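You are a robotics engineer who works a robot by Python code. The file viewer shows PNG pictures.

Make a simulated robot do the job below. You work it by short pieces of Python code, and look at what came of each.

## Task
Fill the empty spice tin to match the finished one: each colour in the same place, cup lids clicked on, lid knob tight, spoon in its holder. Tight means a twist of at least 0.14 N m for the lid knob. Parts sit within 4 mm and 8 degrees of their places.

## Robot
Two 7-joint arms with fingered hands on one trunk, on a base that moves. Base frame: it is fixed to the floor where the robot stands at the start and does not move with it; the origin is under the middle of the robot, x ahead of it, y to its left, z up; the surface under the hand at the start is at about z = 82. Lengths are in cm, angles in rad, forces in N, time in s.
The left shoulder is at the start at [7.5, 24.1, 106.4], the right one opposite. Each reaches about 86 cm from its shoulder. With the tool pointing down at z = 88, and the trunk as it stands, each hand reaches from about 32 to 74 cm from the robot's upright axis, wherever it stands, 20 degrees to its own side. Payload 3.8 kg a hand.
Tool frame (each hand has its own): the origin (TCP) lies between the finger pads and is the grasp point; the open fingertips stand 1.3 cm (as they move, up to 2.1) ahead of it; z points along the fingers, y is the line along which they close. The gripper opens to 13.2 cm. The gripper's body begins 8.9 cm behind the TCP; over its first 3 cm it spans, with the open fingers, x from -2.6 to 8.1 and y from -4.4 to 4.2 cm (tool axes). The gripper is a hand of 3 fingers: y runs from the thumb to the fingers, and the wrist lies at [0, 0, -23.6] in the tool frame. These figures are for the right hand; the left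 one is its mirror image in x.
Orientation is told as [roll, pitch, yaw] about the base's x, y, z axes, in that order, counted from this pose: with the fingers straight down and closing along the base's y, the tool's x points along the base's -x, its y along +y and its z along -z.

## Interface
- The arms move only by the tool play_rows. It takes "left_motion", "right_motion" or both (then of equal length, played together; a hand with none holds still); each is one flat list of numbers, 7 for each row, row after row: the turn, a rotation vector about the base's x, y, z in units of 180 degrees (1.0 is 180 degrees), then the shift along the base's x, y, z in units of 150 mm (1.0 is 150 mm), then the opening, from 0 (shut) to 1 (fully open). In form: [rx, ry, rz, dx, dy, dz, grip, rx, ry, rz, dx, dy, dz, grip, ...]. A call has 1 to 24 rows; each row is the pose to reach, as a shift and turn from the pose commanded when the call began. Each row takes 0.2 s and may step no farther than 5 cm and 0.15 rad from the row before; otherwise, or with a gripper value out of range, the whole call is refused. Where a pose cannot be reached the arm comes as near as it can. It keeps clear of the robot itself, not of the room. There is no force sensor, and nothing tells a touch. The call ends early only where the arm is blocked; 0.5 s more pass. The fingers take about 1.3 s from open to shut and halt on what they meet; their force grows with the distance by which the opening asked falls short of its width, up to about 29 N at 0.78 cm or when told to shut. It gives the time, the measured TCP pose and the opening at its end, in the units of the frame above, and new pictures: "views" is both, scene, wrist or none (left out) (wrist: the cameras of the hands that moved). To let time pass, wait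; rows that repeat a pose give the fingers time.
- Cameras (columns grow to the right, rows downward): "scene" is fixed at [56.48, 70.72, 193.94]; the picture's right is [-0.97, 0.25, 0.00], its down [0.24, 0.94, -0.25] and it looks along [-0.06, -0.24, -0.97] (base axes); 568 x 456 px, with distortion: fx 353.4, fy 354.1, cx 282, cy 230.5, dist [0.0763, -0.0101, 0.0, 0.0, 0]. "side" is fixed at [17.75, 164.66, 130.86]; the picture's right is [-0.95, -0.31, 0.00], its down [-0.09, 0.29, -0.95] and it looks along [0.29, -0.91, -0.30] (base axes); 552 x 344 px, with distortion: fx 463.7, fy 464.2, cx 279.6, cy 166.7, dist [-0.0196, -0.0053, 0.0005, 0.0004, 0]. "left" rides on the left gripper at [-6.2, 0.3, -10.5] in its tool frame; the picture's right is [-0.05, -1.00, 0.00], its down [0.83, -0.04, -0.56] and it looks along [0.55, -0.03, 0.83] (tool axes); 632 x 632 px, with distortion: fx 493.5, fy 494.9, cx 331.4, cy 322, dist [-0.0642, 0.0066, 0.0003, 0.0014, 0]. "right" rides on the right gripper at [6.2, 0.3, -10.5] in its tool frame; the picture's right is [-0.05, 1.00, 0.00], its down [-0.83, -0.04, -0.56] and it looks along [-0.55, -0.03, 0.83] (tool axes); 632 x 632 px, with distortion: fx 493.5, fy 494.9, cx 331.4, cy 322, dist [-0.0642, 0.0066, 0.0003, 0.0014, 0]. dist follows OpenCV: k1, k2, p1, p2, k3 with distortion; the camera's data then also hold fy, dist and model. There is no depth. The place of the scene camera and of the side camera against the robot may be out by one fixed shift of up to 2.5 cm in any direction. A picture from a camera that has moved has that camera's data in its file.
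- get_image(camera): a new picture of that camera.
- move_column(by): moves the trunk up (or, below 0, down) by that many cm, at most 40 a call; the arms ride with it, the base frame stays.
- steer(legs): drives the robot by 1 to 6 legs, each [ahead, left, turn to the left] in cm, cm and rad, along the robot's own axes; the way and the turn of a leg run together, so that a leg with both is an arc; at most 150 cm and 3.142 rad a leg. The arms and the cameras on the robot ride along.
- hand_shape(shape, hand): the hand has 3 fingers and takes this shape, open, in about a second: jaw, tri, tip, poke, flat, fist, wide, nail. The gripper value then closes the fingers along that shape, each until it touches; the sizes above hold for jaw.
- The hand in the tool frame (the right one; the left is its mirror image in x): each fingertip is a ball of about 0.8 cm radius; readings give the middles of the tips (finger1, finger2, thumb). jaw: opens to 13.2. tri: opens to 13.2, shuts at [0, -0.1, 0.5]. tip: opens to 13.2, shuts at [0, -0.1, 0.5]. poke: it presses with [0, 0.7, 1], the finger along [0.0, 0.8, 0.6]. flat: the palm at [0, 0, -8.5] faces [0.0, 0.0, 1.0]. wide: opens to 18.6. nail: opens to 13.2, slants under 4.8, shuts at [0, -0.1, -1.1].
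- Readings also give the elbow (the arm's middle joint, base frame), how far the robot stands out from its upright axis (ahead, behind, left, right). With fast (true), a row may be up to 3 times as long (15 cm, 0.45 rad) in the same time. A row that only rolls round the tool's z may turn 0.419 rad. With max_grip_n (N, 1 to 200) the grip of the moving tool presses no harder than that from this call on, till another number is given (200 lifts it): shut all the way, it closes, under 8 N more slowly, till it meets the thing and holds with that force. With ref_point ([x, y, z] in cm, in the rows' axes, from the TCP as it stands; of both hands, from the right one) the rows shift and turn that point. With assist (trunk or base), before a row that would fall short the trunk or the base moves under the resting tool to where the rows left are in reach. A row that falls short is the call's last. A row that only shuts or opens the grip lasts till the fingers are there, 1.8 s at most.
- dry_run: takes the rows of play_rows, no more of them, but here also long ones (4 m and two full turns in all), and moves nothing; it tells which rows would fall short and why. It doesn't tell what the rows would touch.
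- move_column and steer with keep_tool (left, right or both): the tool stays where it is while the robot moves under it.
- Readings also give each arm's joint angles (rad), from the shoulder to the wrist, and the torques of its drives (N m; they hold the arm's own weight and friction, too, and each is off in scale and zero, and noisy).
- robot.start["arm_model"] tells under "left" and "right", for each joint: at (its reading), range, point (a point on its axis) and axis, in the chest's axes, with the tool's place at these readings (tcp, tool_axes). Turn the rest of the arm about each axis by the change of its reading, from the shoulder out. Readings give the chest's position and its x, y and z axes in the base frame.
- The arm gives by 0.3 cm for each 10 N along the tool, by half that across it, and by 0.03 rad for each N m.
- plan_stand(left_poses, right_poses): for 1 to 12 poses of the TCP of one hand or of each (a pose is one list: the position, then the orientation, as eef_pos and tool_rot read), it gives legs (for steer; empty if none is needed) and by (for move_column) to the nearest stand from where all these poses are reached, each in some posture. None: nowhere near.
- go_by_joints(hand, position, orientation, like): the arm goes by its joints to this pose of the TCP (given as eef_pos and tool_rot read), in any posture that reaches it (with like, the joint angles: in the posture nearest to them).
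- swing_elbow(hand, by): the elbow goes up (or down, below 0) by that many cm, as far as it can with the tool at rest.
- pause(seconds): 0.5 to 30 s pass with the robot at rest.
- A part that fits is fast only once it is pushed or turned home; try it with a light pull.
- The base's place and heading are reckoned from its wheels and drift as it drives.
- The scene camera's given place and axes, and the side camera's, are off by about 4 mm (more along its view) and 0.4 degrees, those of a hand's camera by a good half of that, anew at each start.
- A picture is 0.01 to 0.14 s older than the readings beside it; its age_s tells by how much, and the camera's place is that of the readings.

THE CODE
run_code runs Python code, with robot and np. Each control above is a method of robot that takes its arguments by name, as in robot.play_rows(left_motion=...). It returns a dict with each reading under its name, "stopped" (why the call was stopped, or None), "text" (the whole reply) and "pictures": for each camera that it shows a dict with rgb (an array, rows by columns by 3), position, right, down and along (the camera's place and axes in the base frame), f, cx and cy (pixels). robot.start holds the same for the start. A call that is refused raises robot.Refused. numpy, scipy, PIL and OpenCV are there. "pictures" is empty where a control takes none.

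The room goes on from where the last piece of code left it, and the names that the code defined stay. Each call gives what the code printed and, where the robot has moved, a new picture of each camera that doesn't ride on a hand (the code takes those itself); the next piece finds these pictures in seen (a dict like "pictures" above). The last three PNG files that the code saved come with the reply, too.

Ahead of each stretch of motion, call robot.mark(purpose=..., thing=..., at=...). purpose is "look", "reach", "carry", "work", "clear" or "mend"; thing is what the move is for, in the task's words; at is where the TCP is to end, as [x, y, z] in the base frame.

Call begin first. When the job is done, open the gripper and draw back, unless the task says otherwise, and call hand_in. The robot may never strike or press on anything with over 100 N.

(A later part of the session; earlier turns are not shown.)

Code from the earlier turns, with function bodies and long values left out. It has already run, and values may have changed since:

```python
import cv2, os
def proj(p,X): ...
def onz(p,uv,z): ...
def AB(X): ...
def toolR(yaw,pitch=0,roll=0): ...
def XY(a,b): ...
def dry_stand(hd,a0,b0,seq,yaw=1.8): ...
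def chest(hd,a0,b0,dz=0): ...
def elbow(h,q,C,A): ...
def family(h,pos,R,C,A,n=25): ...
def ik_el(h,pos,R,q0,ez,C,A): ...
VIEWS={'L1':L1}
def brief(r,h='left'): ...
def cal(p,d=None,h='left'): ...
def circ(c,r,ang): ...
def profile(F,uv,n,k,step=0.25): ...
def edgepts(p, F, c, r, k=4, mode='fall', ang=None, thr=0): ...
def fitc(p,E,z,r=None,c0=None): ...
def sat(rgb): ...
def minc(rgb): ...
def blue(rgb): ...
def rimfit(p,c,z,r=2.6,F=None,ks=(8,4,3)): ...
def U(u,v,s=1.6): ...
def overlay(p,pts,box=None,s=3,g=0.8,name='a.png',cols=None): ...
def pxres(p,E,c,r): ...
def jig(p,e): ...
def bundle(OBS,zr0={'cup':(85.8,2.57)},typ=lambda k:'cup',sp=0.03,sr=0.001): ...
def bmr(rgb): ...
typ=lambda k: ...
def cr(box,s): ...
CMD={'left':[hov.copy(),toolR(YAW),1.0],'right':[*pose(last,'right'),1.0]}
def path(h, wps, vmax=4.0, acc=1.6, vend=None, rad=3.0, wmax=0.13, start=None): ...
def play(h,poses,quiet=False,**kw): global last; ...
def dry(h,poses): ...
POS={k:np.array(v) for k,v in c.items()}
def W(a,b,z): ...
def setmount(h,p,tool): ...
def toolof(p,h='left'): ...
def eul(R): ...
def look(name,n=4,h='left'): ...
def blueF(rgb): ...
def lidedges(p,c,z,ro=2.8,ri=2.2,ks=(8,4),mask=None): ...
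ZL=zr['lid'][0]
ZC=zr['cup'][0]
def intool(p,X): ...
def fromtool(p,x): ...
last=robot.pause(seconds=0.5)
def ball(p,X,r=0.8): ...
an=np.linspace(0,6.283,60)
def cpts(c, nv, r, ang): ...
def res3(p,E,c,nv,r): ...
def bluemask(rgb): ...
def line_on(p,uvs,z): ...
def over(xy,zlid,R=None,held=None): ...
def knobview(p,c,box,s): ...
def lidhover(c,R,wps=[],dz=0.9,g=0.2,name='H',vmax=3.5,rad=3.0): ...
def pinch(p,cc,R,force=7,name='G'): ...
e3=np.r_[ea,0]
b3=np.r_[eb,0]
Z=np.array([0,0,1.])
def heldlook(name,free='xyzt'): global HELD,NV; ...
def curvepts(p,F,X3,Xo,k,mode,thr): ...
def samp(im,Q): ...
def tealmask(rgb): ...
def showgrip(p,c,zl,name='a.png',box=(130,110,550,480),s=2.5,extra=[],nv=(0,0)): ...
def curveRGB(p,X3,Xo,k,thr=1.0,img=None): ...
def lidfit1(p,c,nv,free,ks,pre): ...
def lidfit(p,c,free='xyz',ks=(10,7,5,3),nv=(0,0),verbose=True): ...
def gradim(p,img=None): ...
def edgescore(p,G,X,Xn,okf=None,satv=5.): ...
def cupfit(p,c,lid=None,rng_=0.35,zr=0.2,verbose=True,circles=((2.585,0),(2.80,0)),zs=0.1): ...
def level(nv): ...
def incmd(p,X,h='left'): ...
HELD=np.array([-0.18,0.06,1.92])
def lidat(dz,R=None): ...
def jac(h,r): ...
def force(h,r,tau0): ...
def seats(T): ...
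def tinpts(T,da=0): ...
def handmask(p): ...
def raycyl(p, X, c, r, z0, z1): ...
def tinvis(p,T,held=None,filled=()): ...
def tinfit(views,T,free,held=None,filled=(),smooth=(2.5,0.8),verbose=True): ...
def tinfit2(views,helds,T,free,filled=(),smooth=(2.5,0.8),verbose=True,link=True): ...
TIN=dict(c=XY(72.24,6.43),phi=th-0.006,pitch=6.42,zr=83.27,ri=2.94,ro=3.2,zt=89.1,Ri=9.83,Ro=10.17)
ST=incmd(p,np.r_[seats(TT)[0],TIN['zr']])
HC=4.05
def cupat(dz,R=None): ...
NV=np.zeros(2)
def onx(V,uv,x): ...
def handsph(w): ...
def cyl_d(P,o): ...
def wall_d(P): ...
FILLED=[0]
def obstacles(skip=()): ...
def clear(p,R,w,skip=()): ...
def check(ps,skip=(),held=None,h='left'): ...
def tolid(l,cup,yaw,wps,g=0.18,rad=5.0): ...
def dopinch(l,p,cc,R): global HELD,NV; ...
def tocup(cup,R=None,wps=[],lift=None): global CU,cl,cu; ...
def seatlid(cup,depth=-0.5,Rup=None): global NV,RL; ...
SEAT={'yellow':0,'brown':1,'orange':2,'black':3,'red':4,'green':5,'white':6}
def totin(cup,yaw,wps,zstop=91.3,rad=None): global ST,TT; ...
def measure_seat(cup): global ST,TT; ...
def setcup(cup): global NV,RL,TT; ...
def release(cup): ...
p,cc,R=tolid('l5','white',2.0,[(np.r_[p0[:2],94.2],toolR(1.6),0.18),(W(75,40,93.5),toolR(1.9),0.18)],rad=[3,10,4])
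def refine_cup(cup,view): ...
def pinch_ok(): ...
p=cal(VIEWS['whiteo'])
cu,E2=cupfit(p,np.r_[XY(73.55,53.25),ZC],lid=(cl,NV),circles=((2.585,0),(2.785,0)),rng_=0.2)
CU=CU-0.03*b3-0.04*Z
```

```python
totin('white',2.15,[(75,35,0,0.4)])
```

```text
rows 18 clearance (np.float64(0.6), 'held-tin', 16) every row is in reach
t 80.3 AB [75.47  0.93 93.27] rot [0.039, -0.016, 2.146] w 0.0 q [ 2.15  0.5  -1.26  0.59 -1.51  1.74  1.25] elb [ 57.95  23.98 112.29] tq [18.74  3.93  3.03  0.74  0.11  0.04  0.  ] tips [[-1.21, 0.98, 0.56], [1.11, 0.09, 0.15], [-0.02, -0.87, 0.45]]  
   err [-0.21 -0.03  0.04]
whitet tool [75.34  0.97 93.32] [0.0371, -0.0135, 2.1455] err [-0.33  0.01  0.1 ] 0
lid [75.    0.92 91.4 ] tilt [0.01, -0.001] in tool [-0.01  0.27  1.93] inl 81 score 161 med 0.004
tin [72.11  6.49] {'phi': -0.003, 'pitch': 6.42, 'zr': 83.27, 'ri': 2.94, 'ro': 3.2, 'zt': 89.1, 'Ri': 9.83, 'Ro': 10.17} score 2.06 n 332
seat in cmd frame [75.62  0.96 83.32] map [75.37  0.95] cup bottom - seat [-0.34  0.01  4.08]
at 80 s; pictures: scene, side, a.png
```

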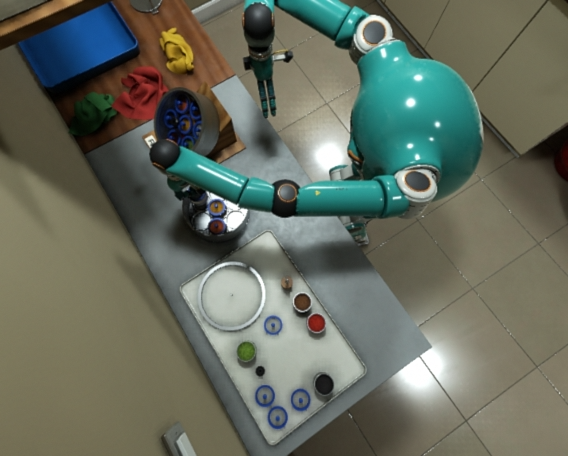

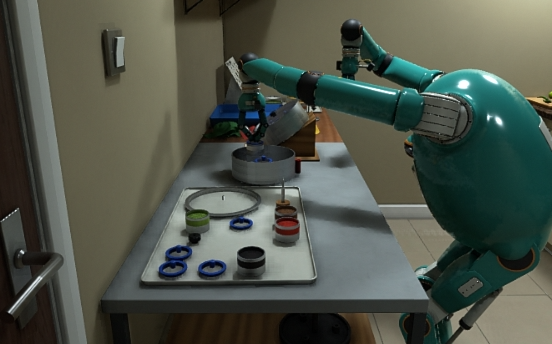

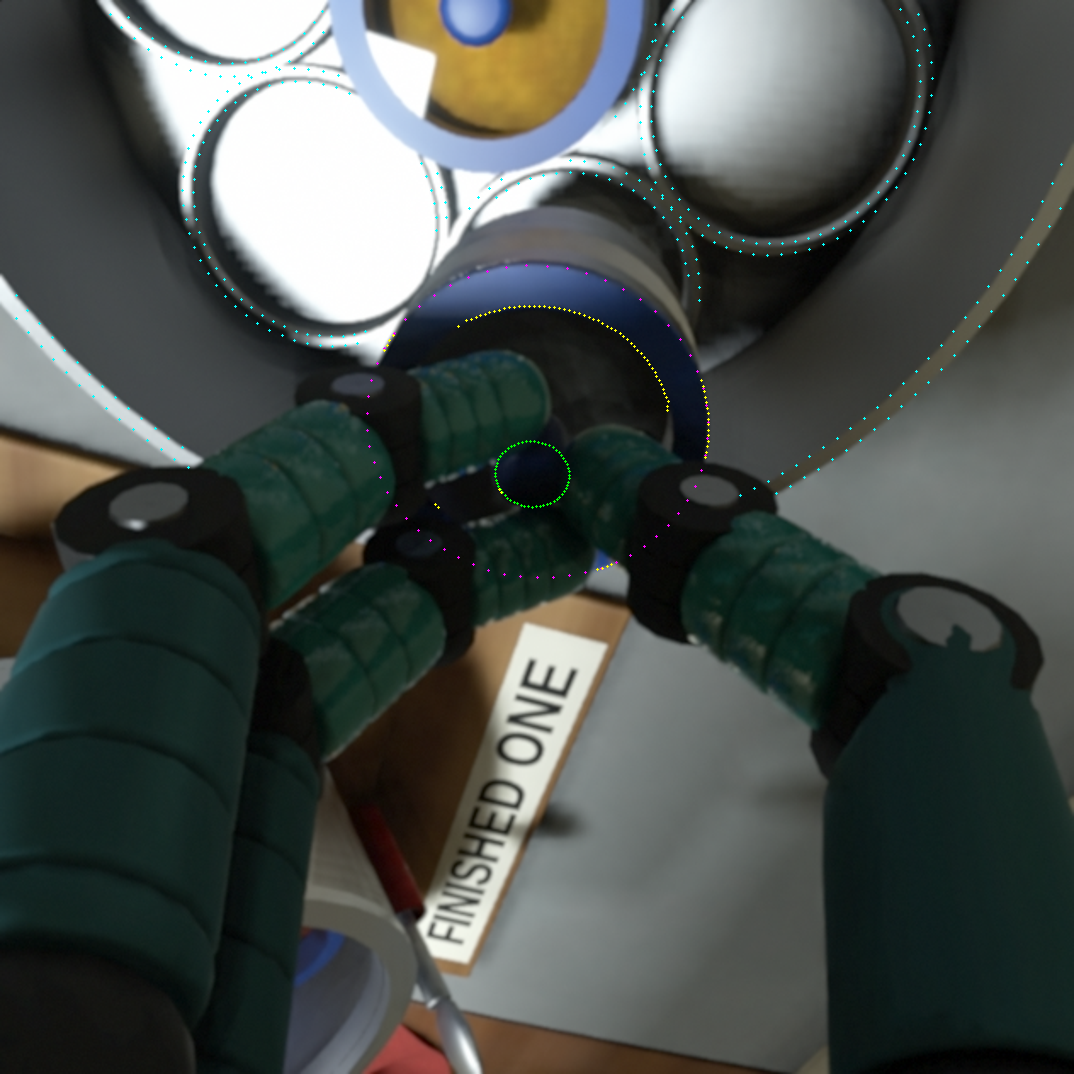

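```python
RL=level(NV)@CMD['left'][1]
play('left',[(cupat(3.3),RL,0),(cupat(2.1),RL,0),(cupat(1.1),RL,0),(cupat(0.6),RL,0)])
NV=np.zeros(2); measure_seat('white')
```

```text
t 81.4 AB [75.88  1.09 89.83] rot [0.032, -0.016, 2.152] w 0.0 q [ 2.1   0.5  -1.28  0.63 -1.53  1.69  1.26] elb [ 58.45  24.25 110.7 ] tq [19.61  4.42  3.28  1.55  0.13  0.05  0.07] tips [[-1.18, 0.96, 0.49], [1.11, 0.09, 0.15], [-0.02, -0.87, 0.45]]  
   err [-0.06  0.08 -0.06]
whitet tool [75.82  1.06 89.84] [0.0322, -0.0155, 2.1515] err [-0.13  0.05 -0.05] 2
lid [75.49  1.02 87.91] tilt [-0.004, -0.011] in tool [-0.02  0.26  1.94] inl 68 score 122 med 0.0057
tin [72.19  6.64] {'phi': -0.003, 'pitch': 6.42, 'zr': 83.27, 'ri': 2.94, 'ro': 3.2, 'zt': 89.1, 'Ri': 9.83, 'Ro': 10.17} score 1.74 n 299
seat in cmd frame [75.54  1.03 83.32] map [75.37  0.95] cup bottom - seat [ 0.12 -0.    0.59]
at 82 s; pictures: scene, side, a.png
```

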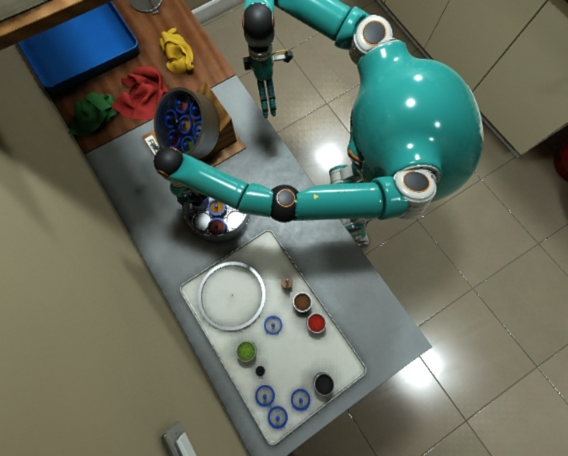

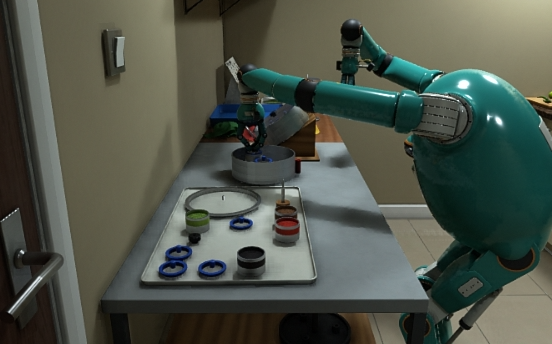

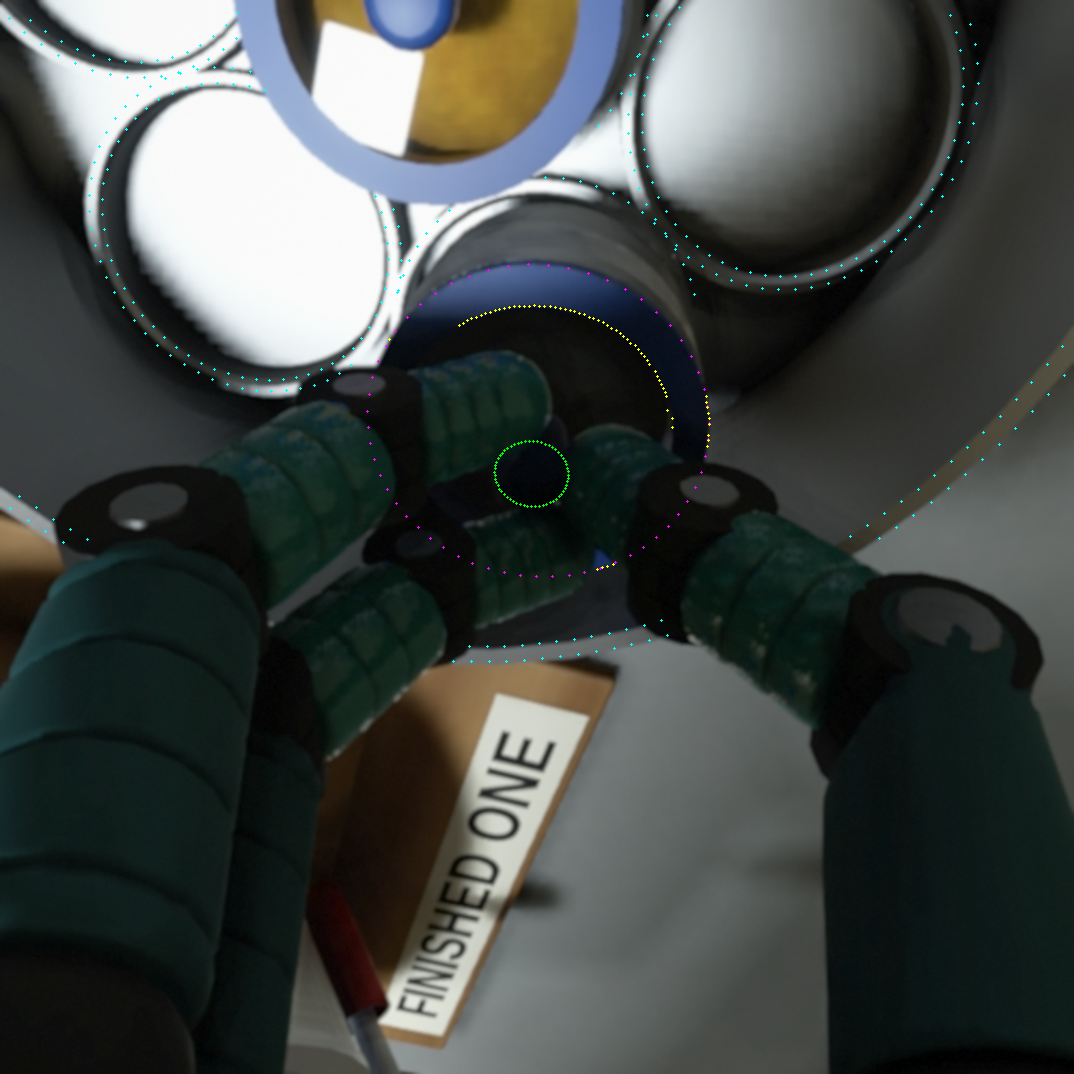

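```python
def tinfit3(p,held,T,filled,rimw=1.0,rng_=0.3):
    # grid search in x, y and a common height shift
    ok=tinvis(p,T,held,filled); X=tinpts(T)[ok]; Xn=tinpts(T,1e-2)[ok]; w=np.where(np.arange(len(ok))<400,rimw,1.)[ok]; G=gradim(p); d=np.zeros(3)
    for st,rr,rz,sz in [(0.06,rng_,0.24,0.08),(0.015,0.06,0.08,0.02)]:
        gx=np.arange(-rr,rr+1e-6,st); gz=np.arange(-rz,rz+1e-6,sz); D=np.stack(np.meshgrid(gx,gx,gz,indexing='ij'),-1).reshape(-1,3)+d
        s=(edgescore(p,G,D[:,None]+X,D[:,None]+Xn,satv=2.)*w).sum(1)-2*(D[:,2]/0.1)**2; d=D[s.argmax()]
    U_=dict(T); U_['c']=T['c']+d[:2]; U_['zr']=T['zr']+d[2]; U_['zt']=T['zt']+d[2]
    print('tin',AB(np.r_[U_['c'],d[2]]),'score',round(s.max()/w.sum(),2),'n',ok.sum()); return U_
p=cal(VIEWS['whitet']); c=fromtool(p,HELD)
for rw in (1,0):
    TT=tinfit3(p,c,TIN,FILLED,rw); print('cup bottom - seat',AB(c-HC*np.r_[NV,1]-np.r_[seats(TT)[6],TT['zr']]))
_=overlay(p,[proj(p,tinpts(TT)[tinvis(p,TT,c,FILLED)]),proj(p,cpts(c-HC*np.r_[NV,1],NV,2.77,an)[0]),proj(p,circ(np.r_[seats(TT)[6],TT['zr']],2.94,an))],(30,0,600,250),2.8,g=.55)
```

```text
tin [72.12  6.52  0.02] score 1.93 n 291
cup bottom - seat [0.2  0.11 0.57]
tin [72.14  6.53  0.06] score 2.02 n 291
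cup bottom - seat [0.18 0.1  0.53]
at 82 s; pictures: a.png
```

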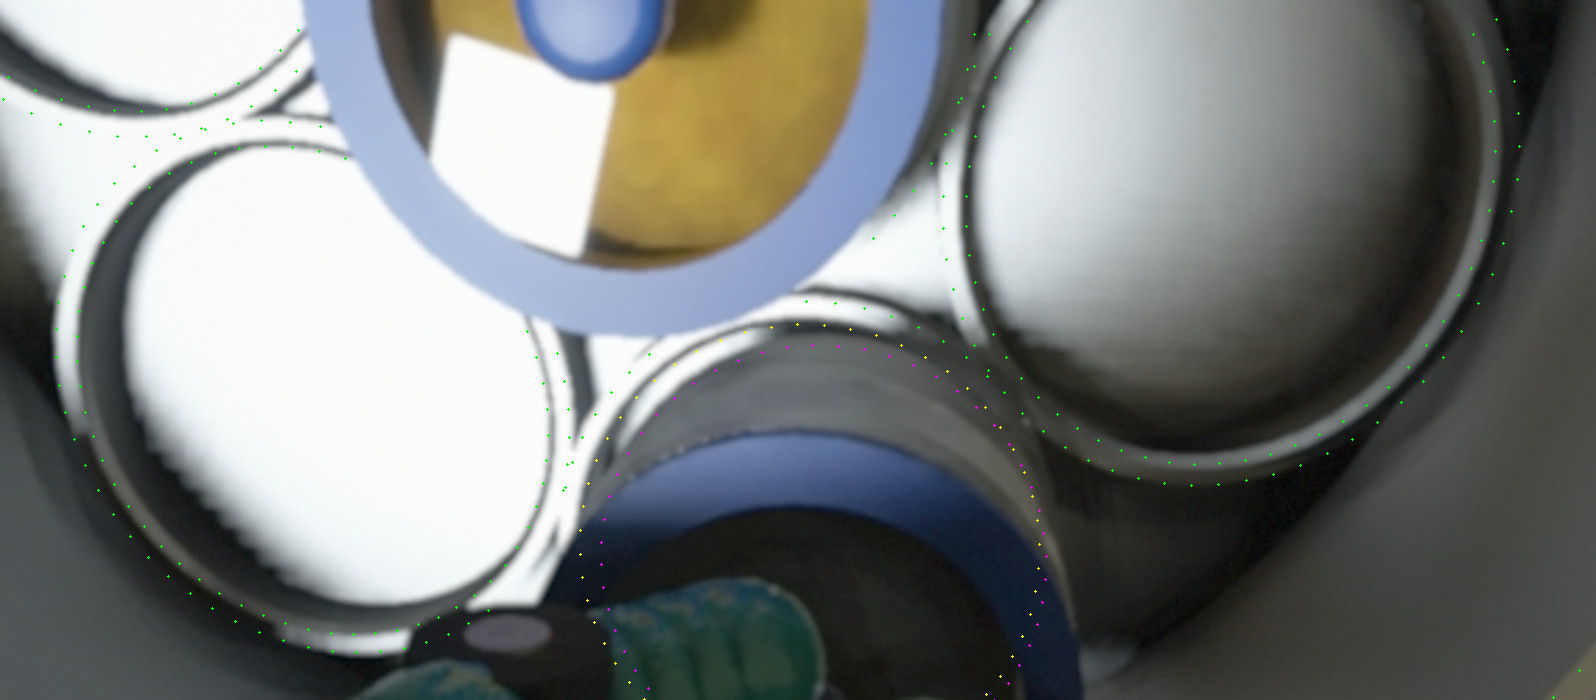

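```python
def lastcm(cup,off,h):
    global NV,TT
    p0,R,_=CMD['left']; p0=p0.copy(); s=SEAT[cup]; tau0=np.array(last['left_joint torques']); o=-np.r_[off[:2],0]
    play('left',[(p0+o-0.25*Z,R,0),(p0+o-(h+0.1)*Z,R,0),(p0+o-(h+0.6)*Z,R,0),(p0+o-(h+1.05)*Z,R,0)])
    F=force('left',last,tau0); p,c,E=heldlook(cup+'s'); TT=tinfit3(p,c,TIN,FILLED); print('F',F,'lid - seat',AB(c-np.r_[seats(TT)[s],TT['zr']]))
    showgrip(p,c,c[2],extra=[E,proj(p,tinpts(TT)[tinvis(p,TT,c,FILLED)])],box=(0,0,632,400),s=1.8,nv=NV)
lastcm('white',0.16*e3+0.11*b3,0.56)
```

```text
t 82.7 AB [75.68  0.84 88.46] rot [0.031, -0.014, 2.149] w 0.0 q [ 2.07  0.5  -1.28  0.65 -1.53  1.66  1.28] elb [ 58.49  24.4  110.02] tq [18.17  3.26  2.8   1.49  0.24  0.   -0.01] tips [[-1.2, 0.87, 0.53], [1.11, 0.09, 0.15], [-0.02, -0.87, 0.45]]  
   err [-0.1  -0.05  0.18]
whites tool [75.61  0.9  88.43] [0.0299, -0.0134, 2.1516] err [-0.17  0.01  0.15] 2
lid [75.3   0.84 86.51] tilt [-0.016, 0.009] in tool [0.01 0.26 1.93] inl 38 score 95 med 0.0029
tin [72.08  6.54  0.06] score 1.82 n 272
F [-0.26 -0.63 -2.79] lid - seat [ 0.03 -0.13  3.18]
at 83 s; pictures: scene, side, a.png
```

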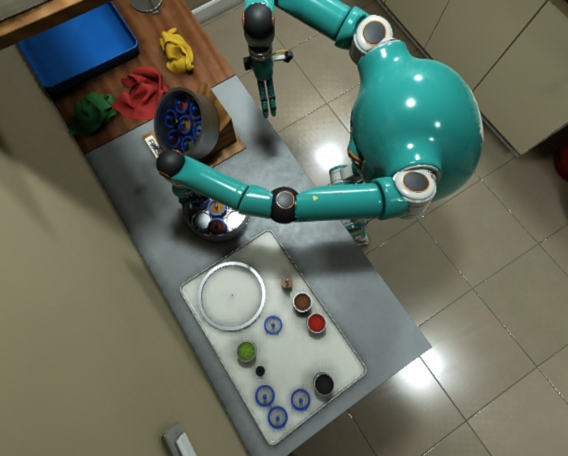

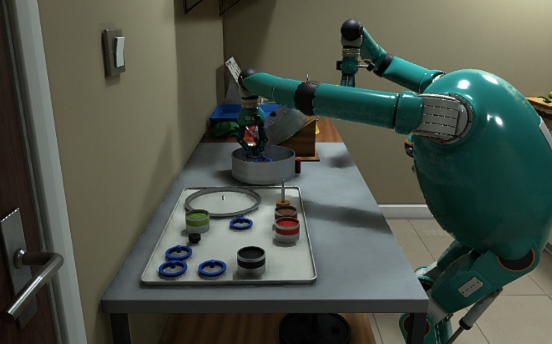

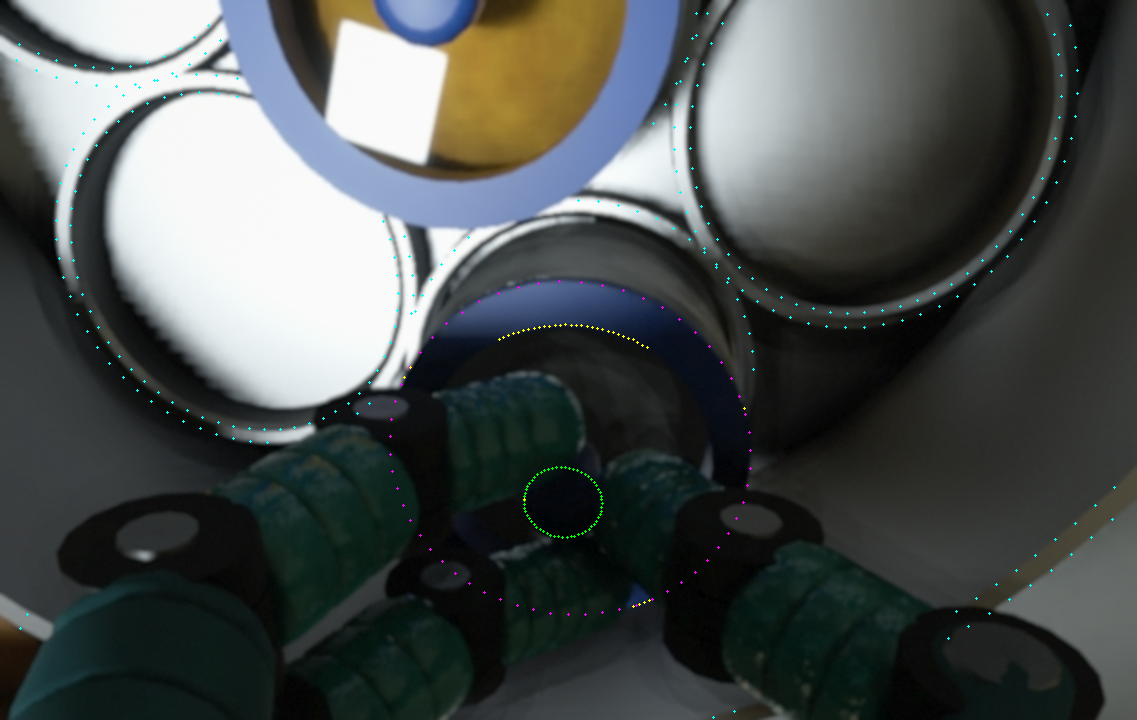

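```python
p0,R,_=CMD['left']; p0=p0.copy()
robot.mark(purpose='clear',thing='white cup',at=list(p0+[0,0,5]))
play('left',[(p0+0.15*Z,R,0.08),(p0+0.25*Z,R,0.15)])
p,c,E=heldlook('whiter'); TT=tinfit3(p,c,TIN,FILLED); print('lid - seat',AB(c-np.r_[seats(TT)[6],TT['zr']]))
_=overlay(p,[proj(p,cpts(c,NV,2.8,an)[0])],(150,100,480,400),3,g=.45)
```

```text
t 83.6 AB [75.83  0.84 88.42] rot [0.03, -0.015, 2.151] w 0.96 q [ 2.08  0.5  -1.28  0.64 -1.53  1.67  1.27] elb [ 58.29  24.4  109.97] tq [18.99  4.07  3.29  1.16  0.2   0.1   0.01] tips [[-1.15, 1.49, 0.61], [1.13, 0.6, 0.17], [-0.04, -1.38, 0.41]]  
   err [ 0.05 -0.05 -0.11]
whiter tool [75.63  0.85 88.49] [0.0297, -0.0138, 2.1499] err [-0.15 -0.04 -0.04] 1
lid [75.2   0.89 86.6 ] tilt [0.004, -0.005] in tool [-0.12  0.35  1.9 ] inl 112 score 183 med 0.0065
tin [72.09  6.52 -0.02] score 1.83 n 266
lid - seat [-0.07 -0.06  3.35]
at 84 s; pictures: scene, side, a.png
```

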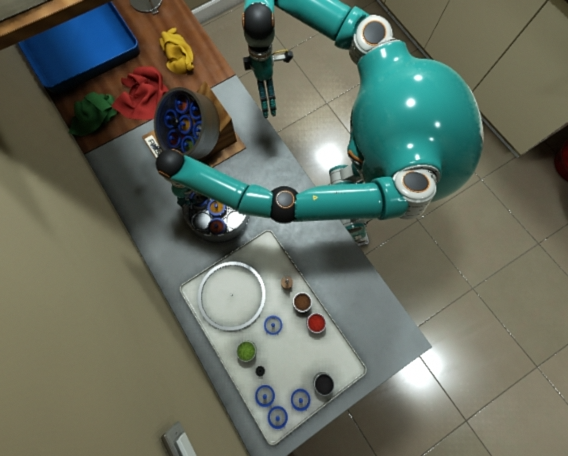

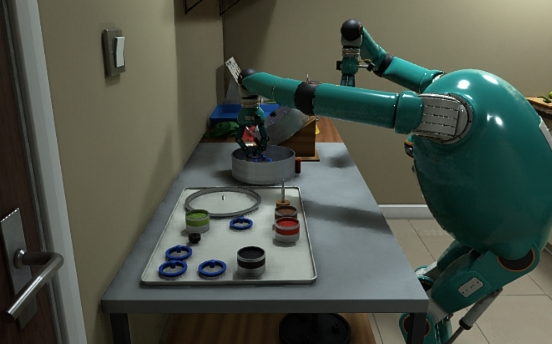

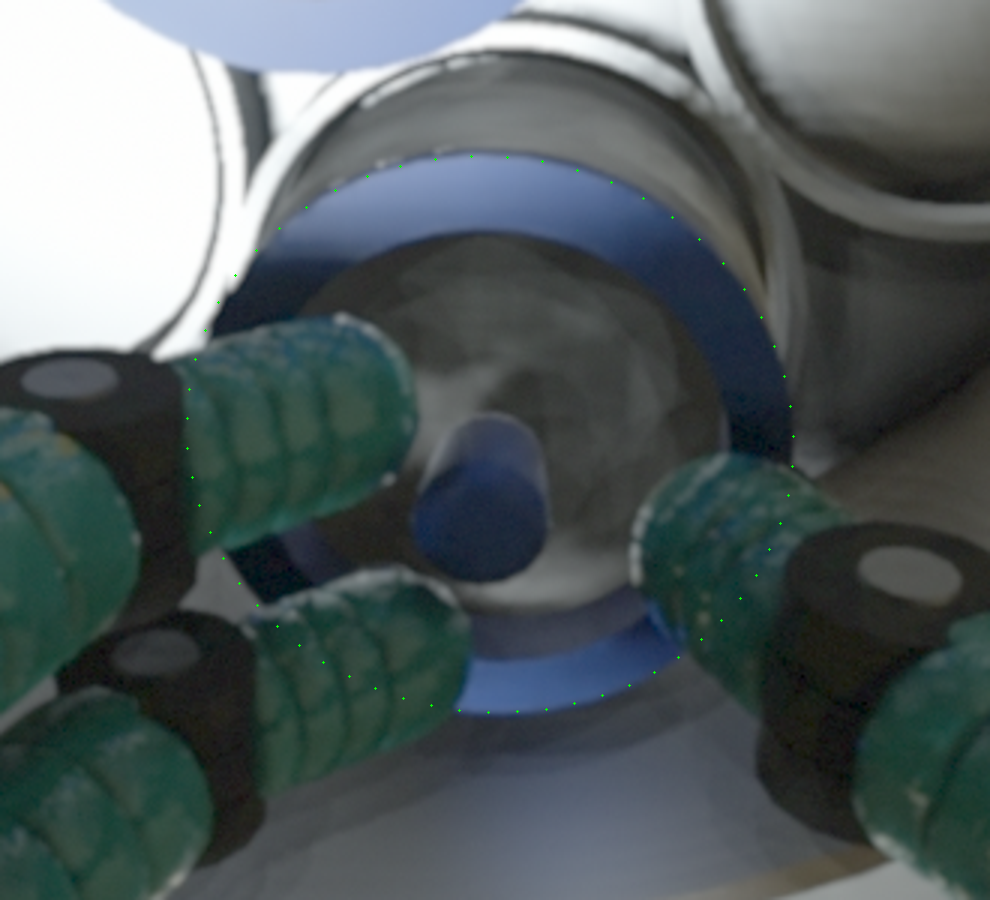

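```python
p0,R,_=CMD['left']; p0=p0.copy(); FILLED.append(6)
play('left',[(p0+0.6*Z,R,0.15),(p0+2.0*Z,R,0.15),(p0+3.4*Z,R,0.15)],quiet=True)
V=look('whiter2',n=3); p=cal(V); c,nv,E=lidfit(p,np.r_[seats(TIN)[6],86.45],'xyzt'); TT=tinfit3(p,None,TIN,FILLED); print('lid - seat',AB(c-np.r_[seats(TT)[6],TT['zr']]))
assert c[2]-TT['zr']<3.35
POS['l3']=XY(80.95,67.7); POS['l6']=XY(76.7,46.75)
p,cc,R=tolid('l3','black',2.7,[(np.r_[p0[:2],94.2],toolR(2.15),0.18),(W(77,40,93.5),toolR(2.45),0.18)],rad=[3,10,4])
```

```text
whiter2 tool [75.75  0.86 91.89] [0.0293, -0.0149, 2.1494] err [-0.04 -0.04 -0.04] 0
lid [75.27  0.93 86.5 ] tilt [-0.01, -0.007] in tool [-0.11  0.29  5.41] inl 228 score 236 med 0.0109
tin [72.15  6.62  0.  ] score 2.09 n 348
lid - seat [-0.08 -0.12  3.23]
rows 19 clearance (1.51, 'black', 18) every row is in reach
t 89.2 AB [81.23 67.27 85.68] rot [-0.001, -0.001, 2.703] w 2.28 q [ 1.5   1.72 -1.32  0.85 -1.21  1.45  0.72] elb [ 51.72  62.11 112.27] tq [ 7.33  8.32  3.86 -1.2   0.17  0.02  0.1 ] tips [[-1.18, 2.04, 0.57], [1.14, 1.97, 0.5], [-0.04, -2.04, 0.36]]  
   err [ 0.07 -0.11  0.  ]
l3h tool [81.14 67.35 85.54] [-0.0003, 0.0014, 2.704] err [-0.02 -0.04 -0.14] 1
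lid [81.07 67.83 82.75] tilt [0.0, 0.0] in tool [-0.39 -0.3   2.79] inl 232 score 283 med 0.007
at 89 s; pictures: scene, side, a.png
```

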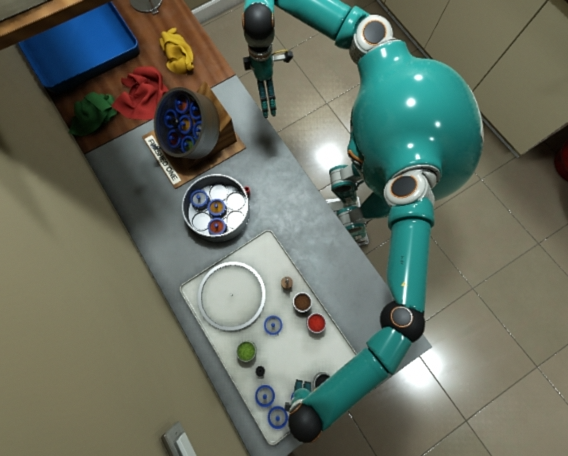

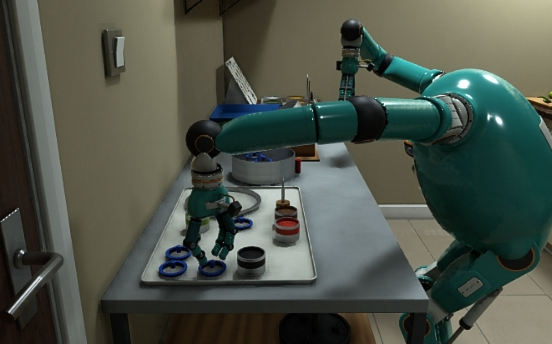

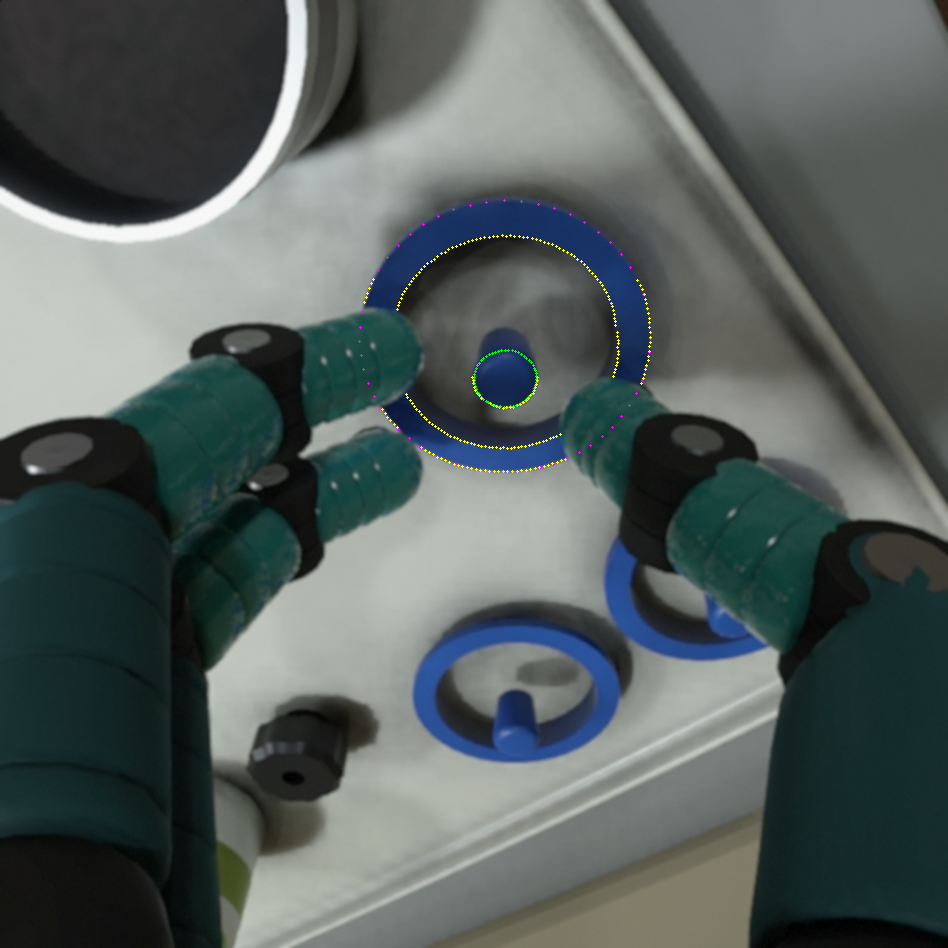

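```python
q=cal(VIEWS['l3h'])
for l in ['l1','l2']:
    c_,_,_=lidfit(q,np.r_[POS[l],ZL-.15],'xyz',ks=(18,12,7,4,3)); POS[l]=incmd(q,c_)[:2]; print(l,AB(incmd(q,c_)))
print('knob hole',AB(onz(q,U(294,778,1.5),84.2)))
refine_cup('black','l3h')
_cupfit=cupfit
def cupfit(p,c,lid=None,rng_=None,**kw): return _cupfit(p,c,lid=lid,rng_=(0.22 if lid is not None else 0.35) if rng_ is None else rng_,**kw)
POS['black']=XY(73.17,67.63)*0.5+POS['black']*0.5
p,c=dopinch('l3',p,cc,R); pinch_ok(); os.replace('a.png','b.png')
tocup('black')
```

```text
lid [89.01 61.48 82.74] tilt [0.0, 0.0] in tool [ 9.74 -1.19  2.81] inl 267 score 231 med 0.0092
l1 [89.01 61.49 82.86]
lid [88.96 67.95 82.69] tilt [0.0, 0.0] in tool [ 5.23 -5.84  2.86] inl 126 score 125 med 0.0083
l2 [88.98 67.96 82.82]
knob hole [86.25 55.99 84.2 ]
cup [73.25 67.72 85.98] in tool [-5.96  5.18 -0.45] n 320 score 0.94
black cmd frame [73.27 67.79 86.13]
corr [ 0.14  0.17 -0.92]
t 91.4 AB [81.41 67.53 84.84] rot [-0.001, -0.001, 2.703] w 0.44 q [ 1.49  1.71 -1.32  0.84 -1.2   1.43  0.71] elb [ 52.39  62.25 111.46] tq [ 7.31  8.37  3.74 -1.19  0.09  0.01  0.06] tips [[-1.27, 1.32, 0.53], [1.15, 0.66, 0.48], [0.01, -1.24, 0.33]]  
   err [ 0.11 -0.03  0.08]
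l3g tool [81.25 67.48 84.83] [-0.0013, 0.0015, 2.7033] err [-0.04 -0.08  0.07] 0
lid [80.95 67.68 82.94] tilt [0.01, -0.007] in tool [-0.36  0.07  1.88] inl 142 score 236 med 0.0086
rows 8 clearance (np.float64(1.41), 'held-black', 7) every row is in reach
t 93.5 AB [73.6  67.45 89.9 ] rot [-0.001, -0.001, 2.703] w 0.24 q [ 1.47  2.05 -1.32  1.32 -1.14  1.39  0.86] elb [ 43.84  66.34 117.8 ] tq [ 4.33  7.67  4.92 -2.12  0.18  0.07 -0.02] tips [[-1.24, 1.2, 0.5], [1.19, 0.28, 0.28], [0.06, -0.96, 0.37]]  
   err [ 0.07 -0.06 -0.12]
blacko tool [73.44 67.45 89.97] [-0.0025, 0.0017, 2.7041] err [-0.09 -0.06 -0.04] 0
lid [73.12 67.56 88.11] tilt [-0.044, -0.038] in tool [-0.32  0.15  1.86] inl 133 score 211 med 0.0084
cup [73.32 67.69 86.03] in tool [-0.26 -0.08  3.94] n 89 score 1.54
cup in cmd frame [73.4  67.75 86.08] map [73.22 67.71 86.03] cup-lid [ 0.2   0.13 -2.08]
at 93 s; pictures: scene, side, b.png, a.png
```

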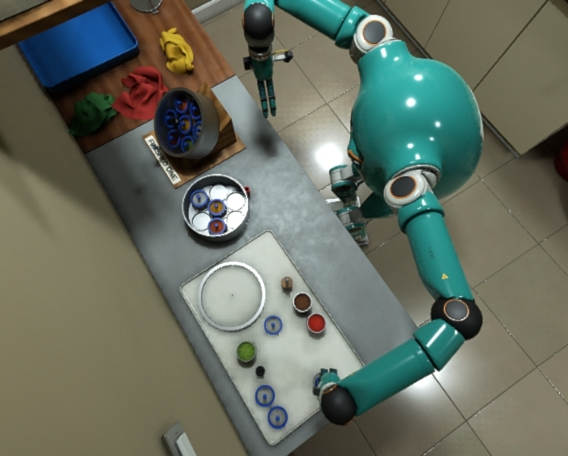

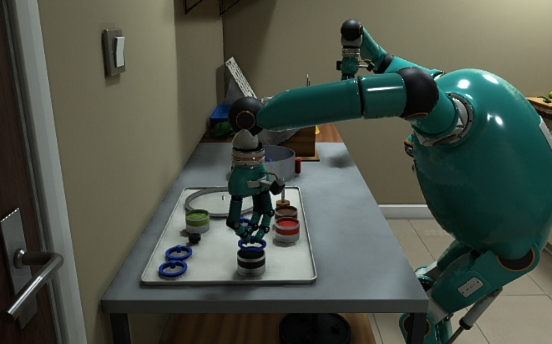

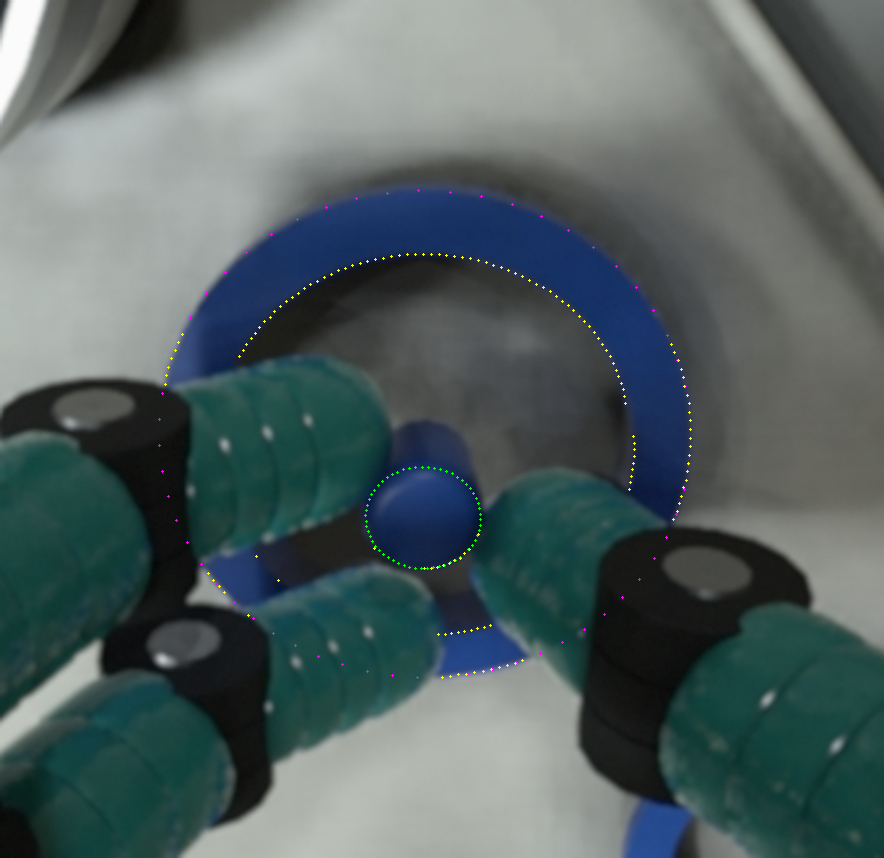

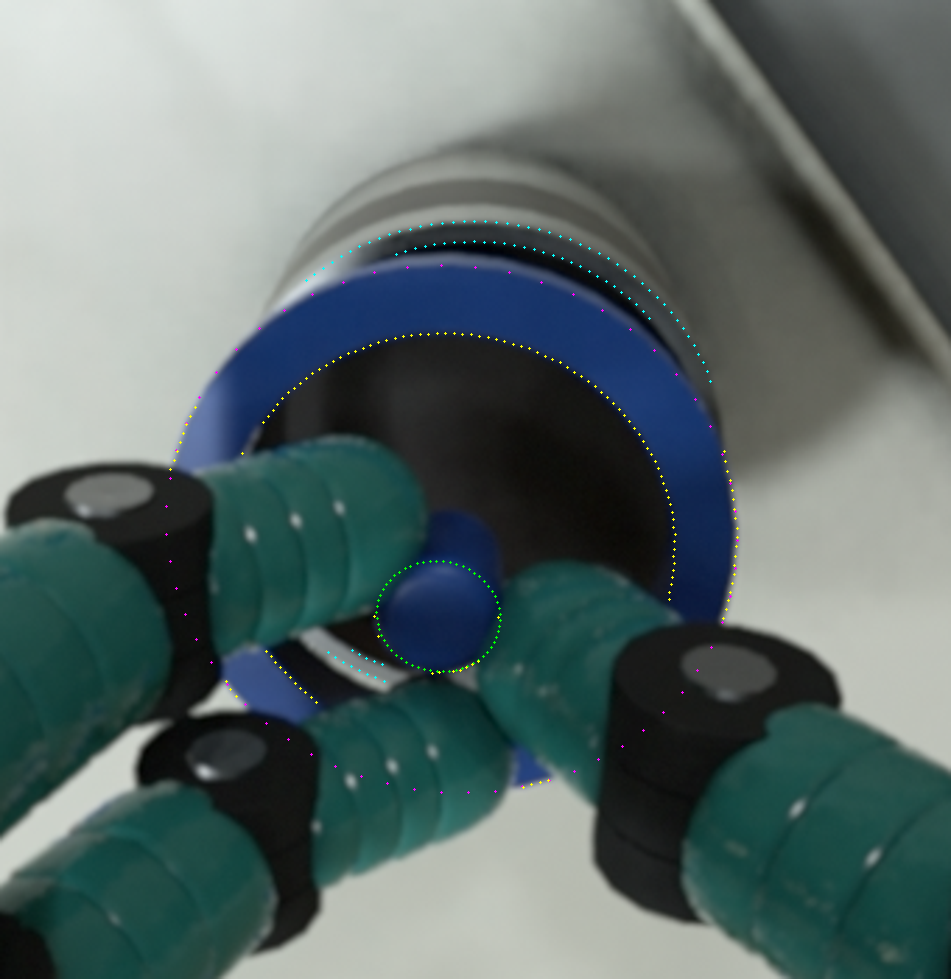

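```python
CU=CU+CMD['left'][1]@np.array([0.03,0.02,0])
seatlid('black',depth=-0.55)
```

```text
t 95.3 AB [74.01 67.69 88.18] rot [0.052, 0.002, 2.704] w 0.15 q [ 1.44  1.99 -1.35  1.22 -1.08  1.4   0.8 ] elb [ 45.29  65.63 116.33] tq [ 1.56  4.5   0.6   0.44  0.2   0.12 -0.03] tips [[-1.21, 1.28, 0.58], [1.22, 0.29, 0.42], [-0.03, -0.86, 0.32]]  
   err [0.19 0.02 0.8 ]
blackp tool [73.68 67.68 88.05] [0.0533, -0.0001, 2.7052] err [-0.14  0.01  0.67] 0
lid [73.2  67.65 86.28] tilt [0.009, -0.01] in tool [-0.32  0.26  1.79] inl 138 score 221 med 0.0075
press F [ -0.92  -0.59 -12.3 ] lid over rim 0.25
t 96.3 AB [73.86 67.72 89.05] rot [0.03, -0.002, 2.705] w 0.03 q [ 1.44  2.02 -1.32  1.25 -1.1   1.41  0.82] elb [ 44.78  66.03 117.02] tq [ 5.38  7.61  5.26 -2.53  0.12  0.15 -0.01] tips [[-1.19, 1.21, 0.53], [1.23, 0.27, 0.27], [0.01, -0.82, 0.42]]  
   err [0.01 0.01 0.05]
blacku tool [73.84 67.75 89.08] [0.0309, 0.0007, 2.7022] err [-0.01  0.04  0.08] 2
lid [73.45 67.81 87.18] tilt [0.014, -0.009] in tool [-0.32  0.17  1.91] inl 143 score 229 med 0.0068
at 97 s; pictures: scene, side, a.png
```

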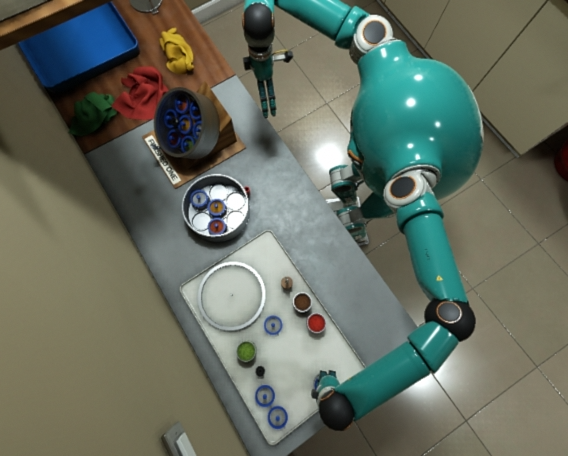

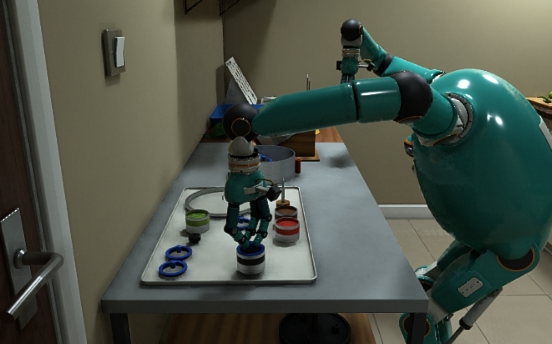

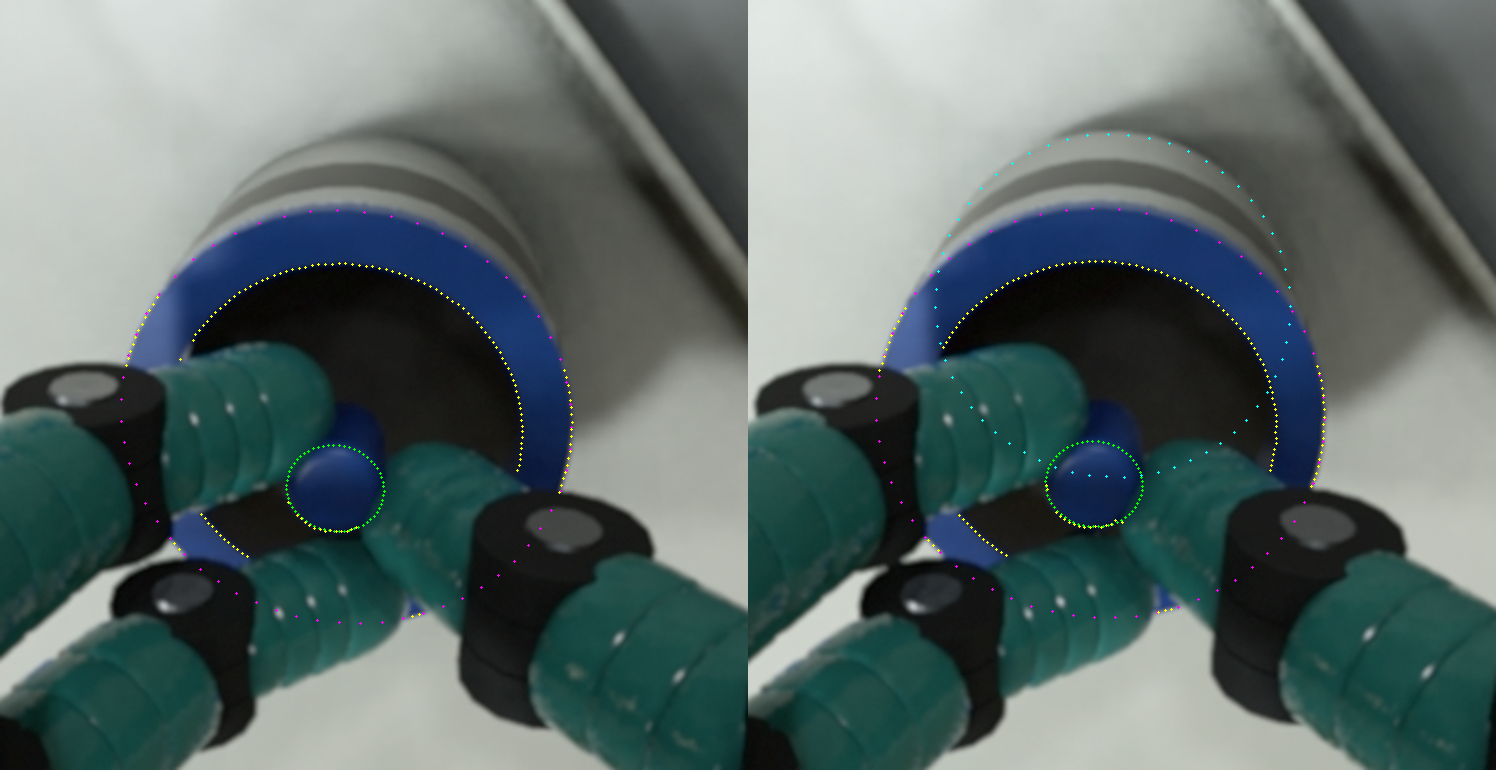

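```python
def measure_seat(cup):
    global ST,TT
    s=SEAT[cup]; p,c,E=heldlook(cup+'t'); TT=tinfit3(p,c,TIN,FILLED)
    ST=incmd(p,np.r_[seats(TT)[s],TT['zr']])
    print('seat in cmd frame',AB(ST),'map',AB(np.r_[seats(TIN)[s],0])[:2],'cup bottom - seat',AB(c-HC*np.r_[NV,1]-np.r_[seats(TT)[s],TT['zr']]))
    showgrip(p,c,c[2],extra=[E,proj(p,tinpts(TT)[tinvis(p,TT,c,FILLED)])],box=(0,0,632,632),s=1.7,nv=NV)
def setcup(cup):
    global RL,NV,TT
    R=CMD['left'][1]; RL=level(NV)@R; tau0=np.array(last['left_joint torques']); s=SEAT[cup]
    h=(CMD['left'][0]+R@HELD)[2]-HC-ST[2]
    ps=[(cupat(z),RL,0) for z in ([h-0.3] if h<1.6 else [h-0.5,(h+0.5)/2,0.9])+[0.3,-0.2,-0.7,-1.05]]
    print('hand clearance',clear(ps[-1][0],RL,2.0)); play('left',ps)
    F=force('left',last,tau0); NV=np.zeros(2); p,c,E=heldlook(cup+'s')
    TT=tinfit3(p,c,TIN,FILLED); print('F',F,'lid - seat',AB(c-np.r_[seats(TT)[s],TT['zr']]))
    showgrip(p,c,c[2],extra=[E,proj(p,tinpts(TT)[tinvis(p,TT,c,FILLED)])],box=(0,0,632,632),s=1.4,nv=NV)
totin('black',2.6,[(75.5,38,0,0.5)],zstop=88.5)
```

```text
rows 20 clearance (np.float64(0.6), 'held-tin', 17) every row is in reach
t 100.9 AB [69.52 11.84 90.29] rot [0.027, 0.014, 2.604] w 0.03 q [ 1.93  1.01 -1.16  1.55 -1.48  1.67  2.11] elb [ 61.97  40.95 109.96] tq [15.52  3.84  6.57  0.64  0.14  0.02 -0.02] tips [[-1.19, 1.21, 0.53], [1.23, 0.27, 0.27], [0.01, -0.82, 0.42]]  
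   err [ 0.18 -0.16 -0.12]
blackt tool [69.34 11.72 90.42] [0.0281, 0.015, 2.6046] err [-0.01 -0.29  0.01] 2
lid [68.99 11.79 88.51] tilt [0.003, -0.005] in tool [-0.31  0.16  1.91] inl 126 score 182 med 0.006
tin [72.2   6.53  0.02] score 1.94 n 373
seat in cmd frame [69.02 12.41 83.28] map [68.99 12.09] cup bottom - seat [-0.02 -0.29  1.17]
at 101 s; pictures: scene, side, a.png
```

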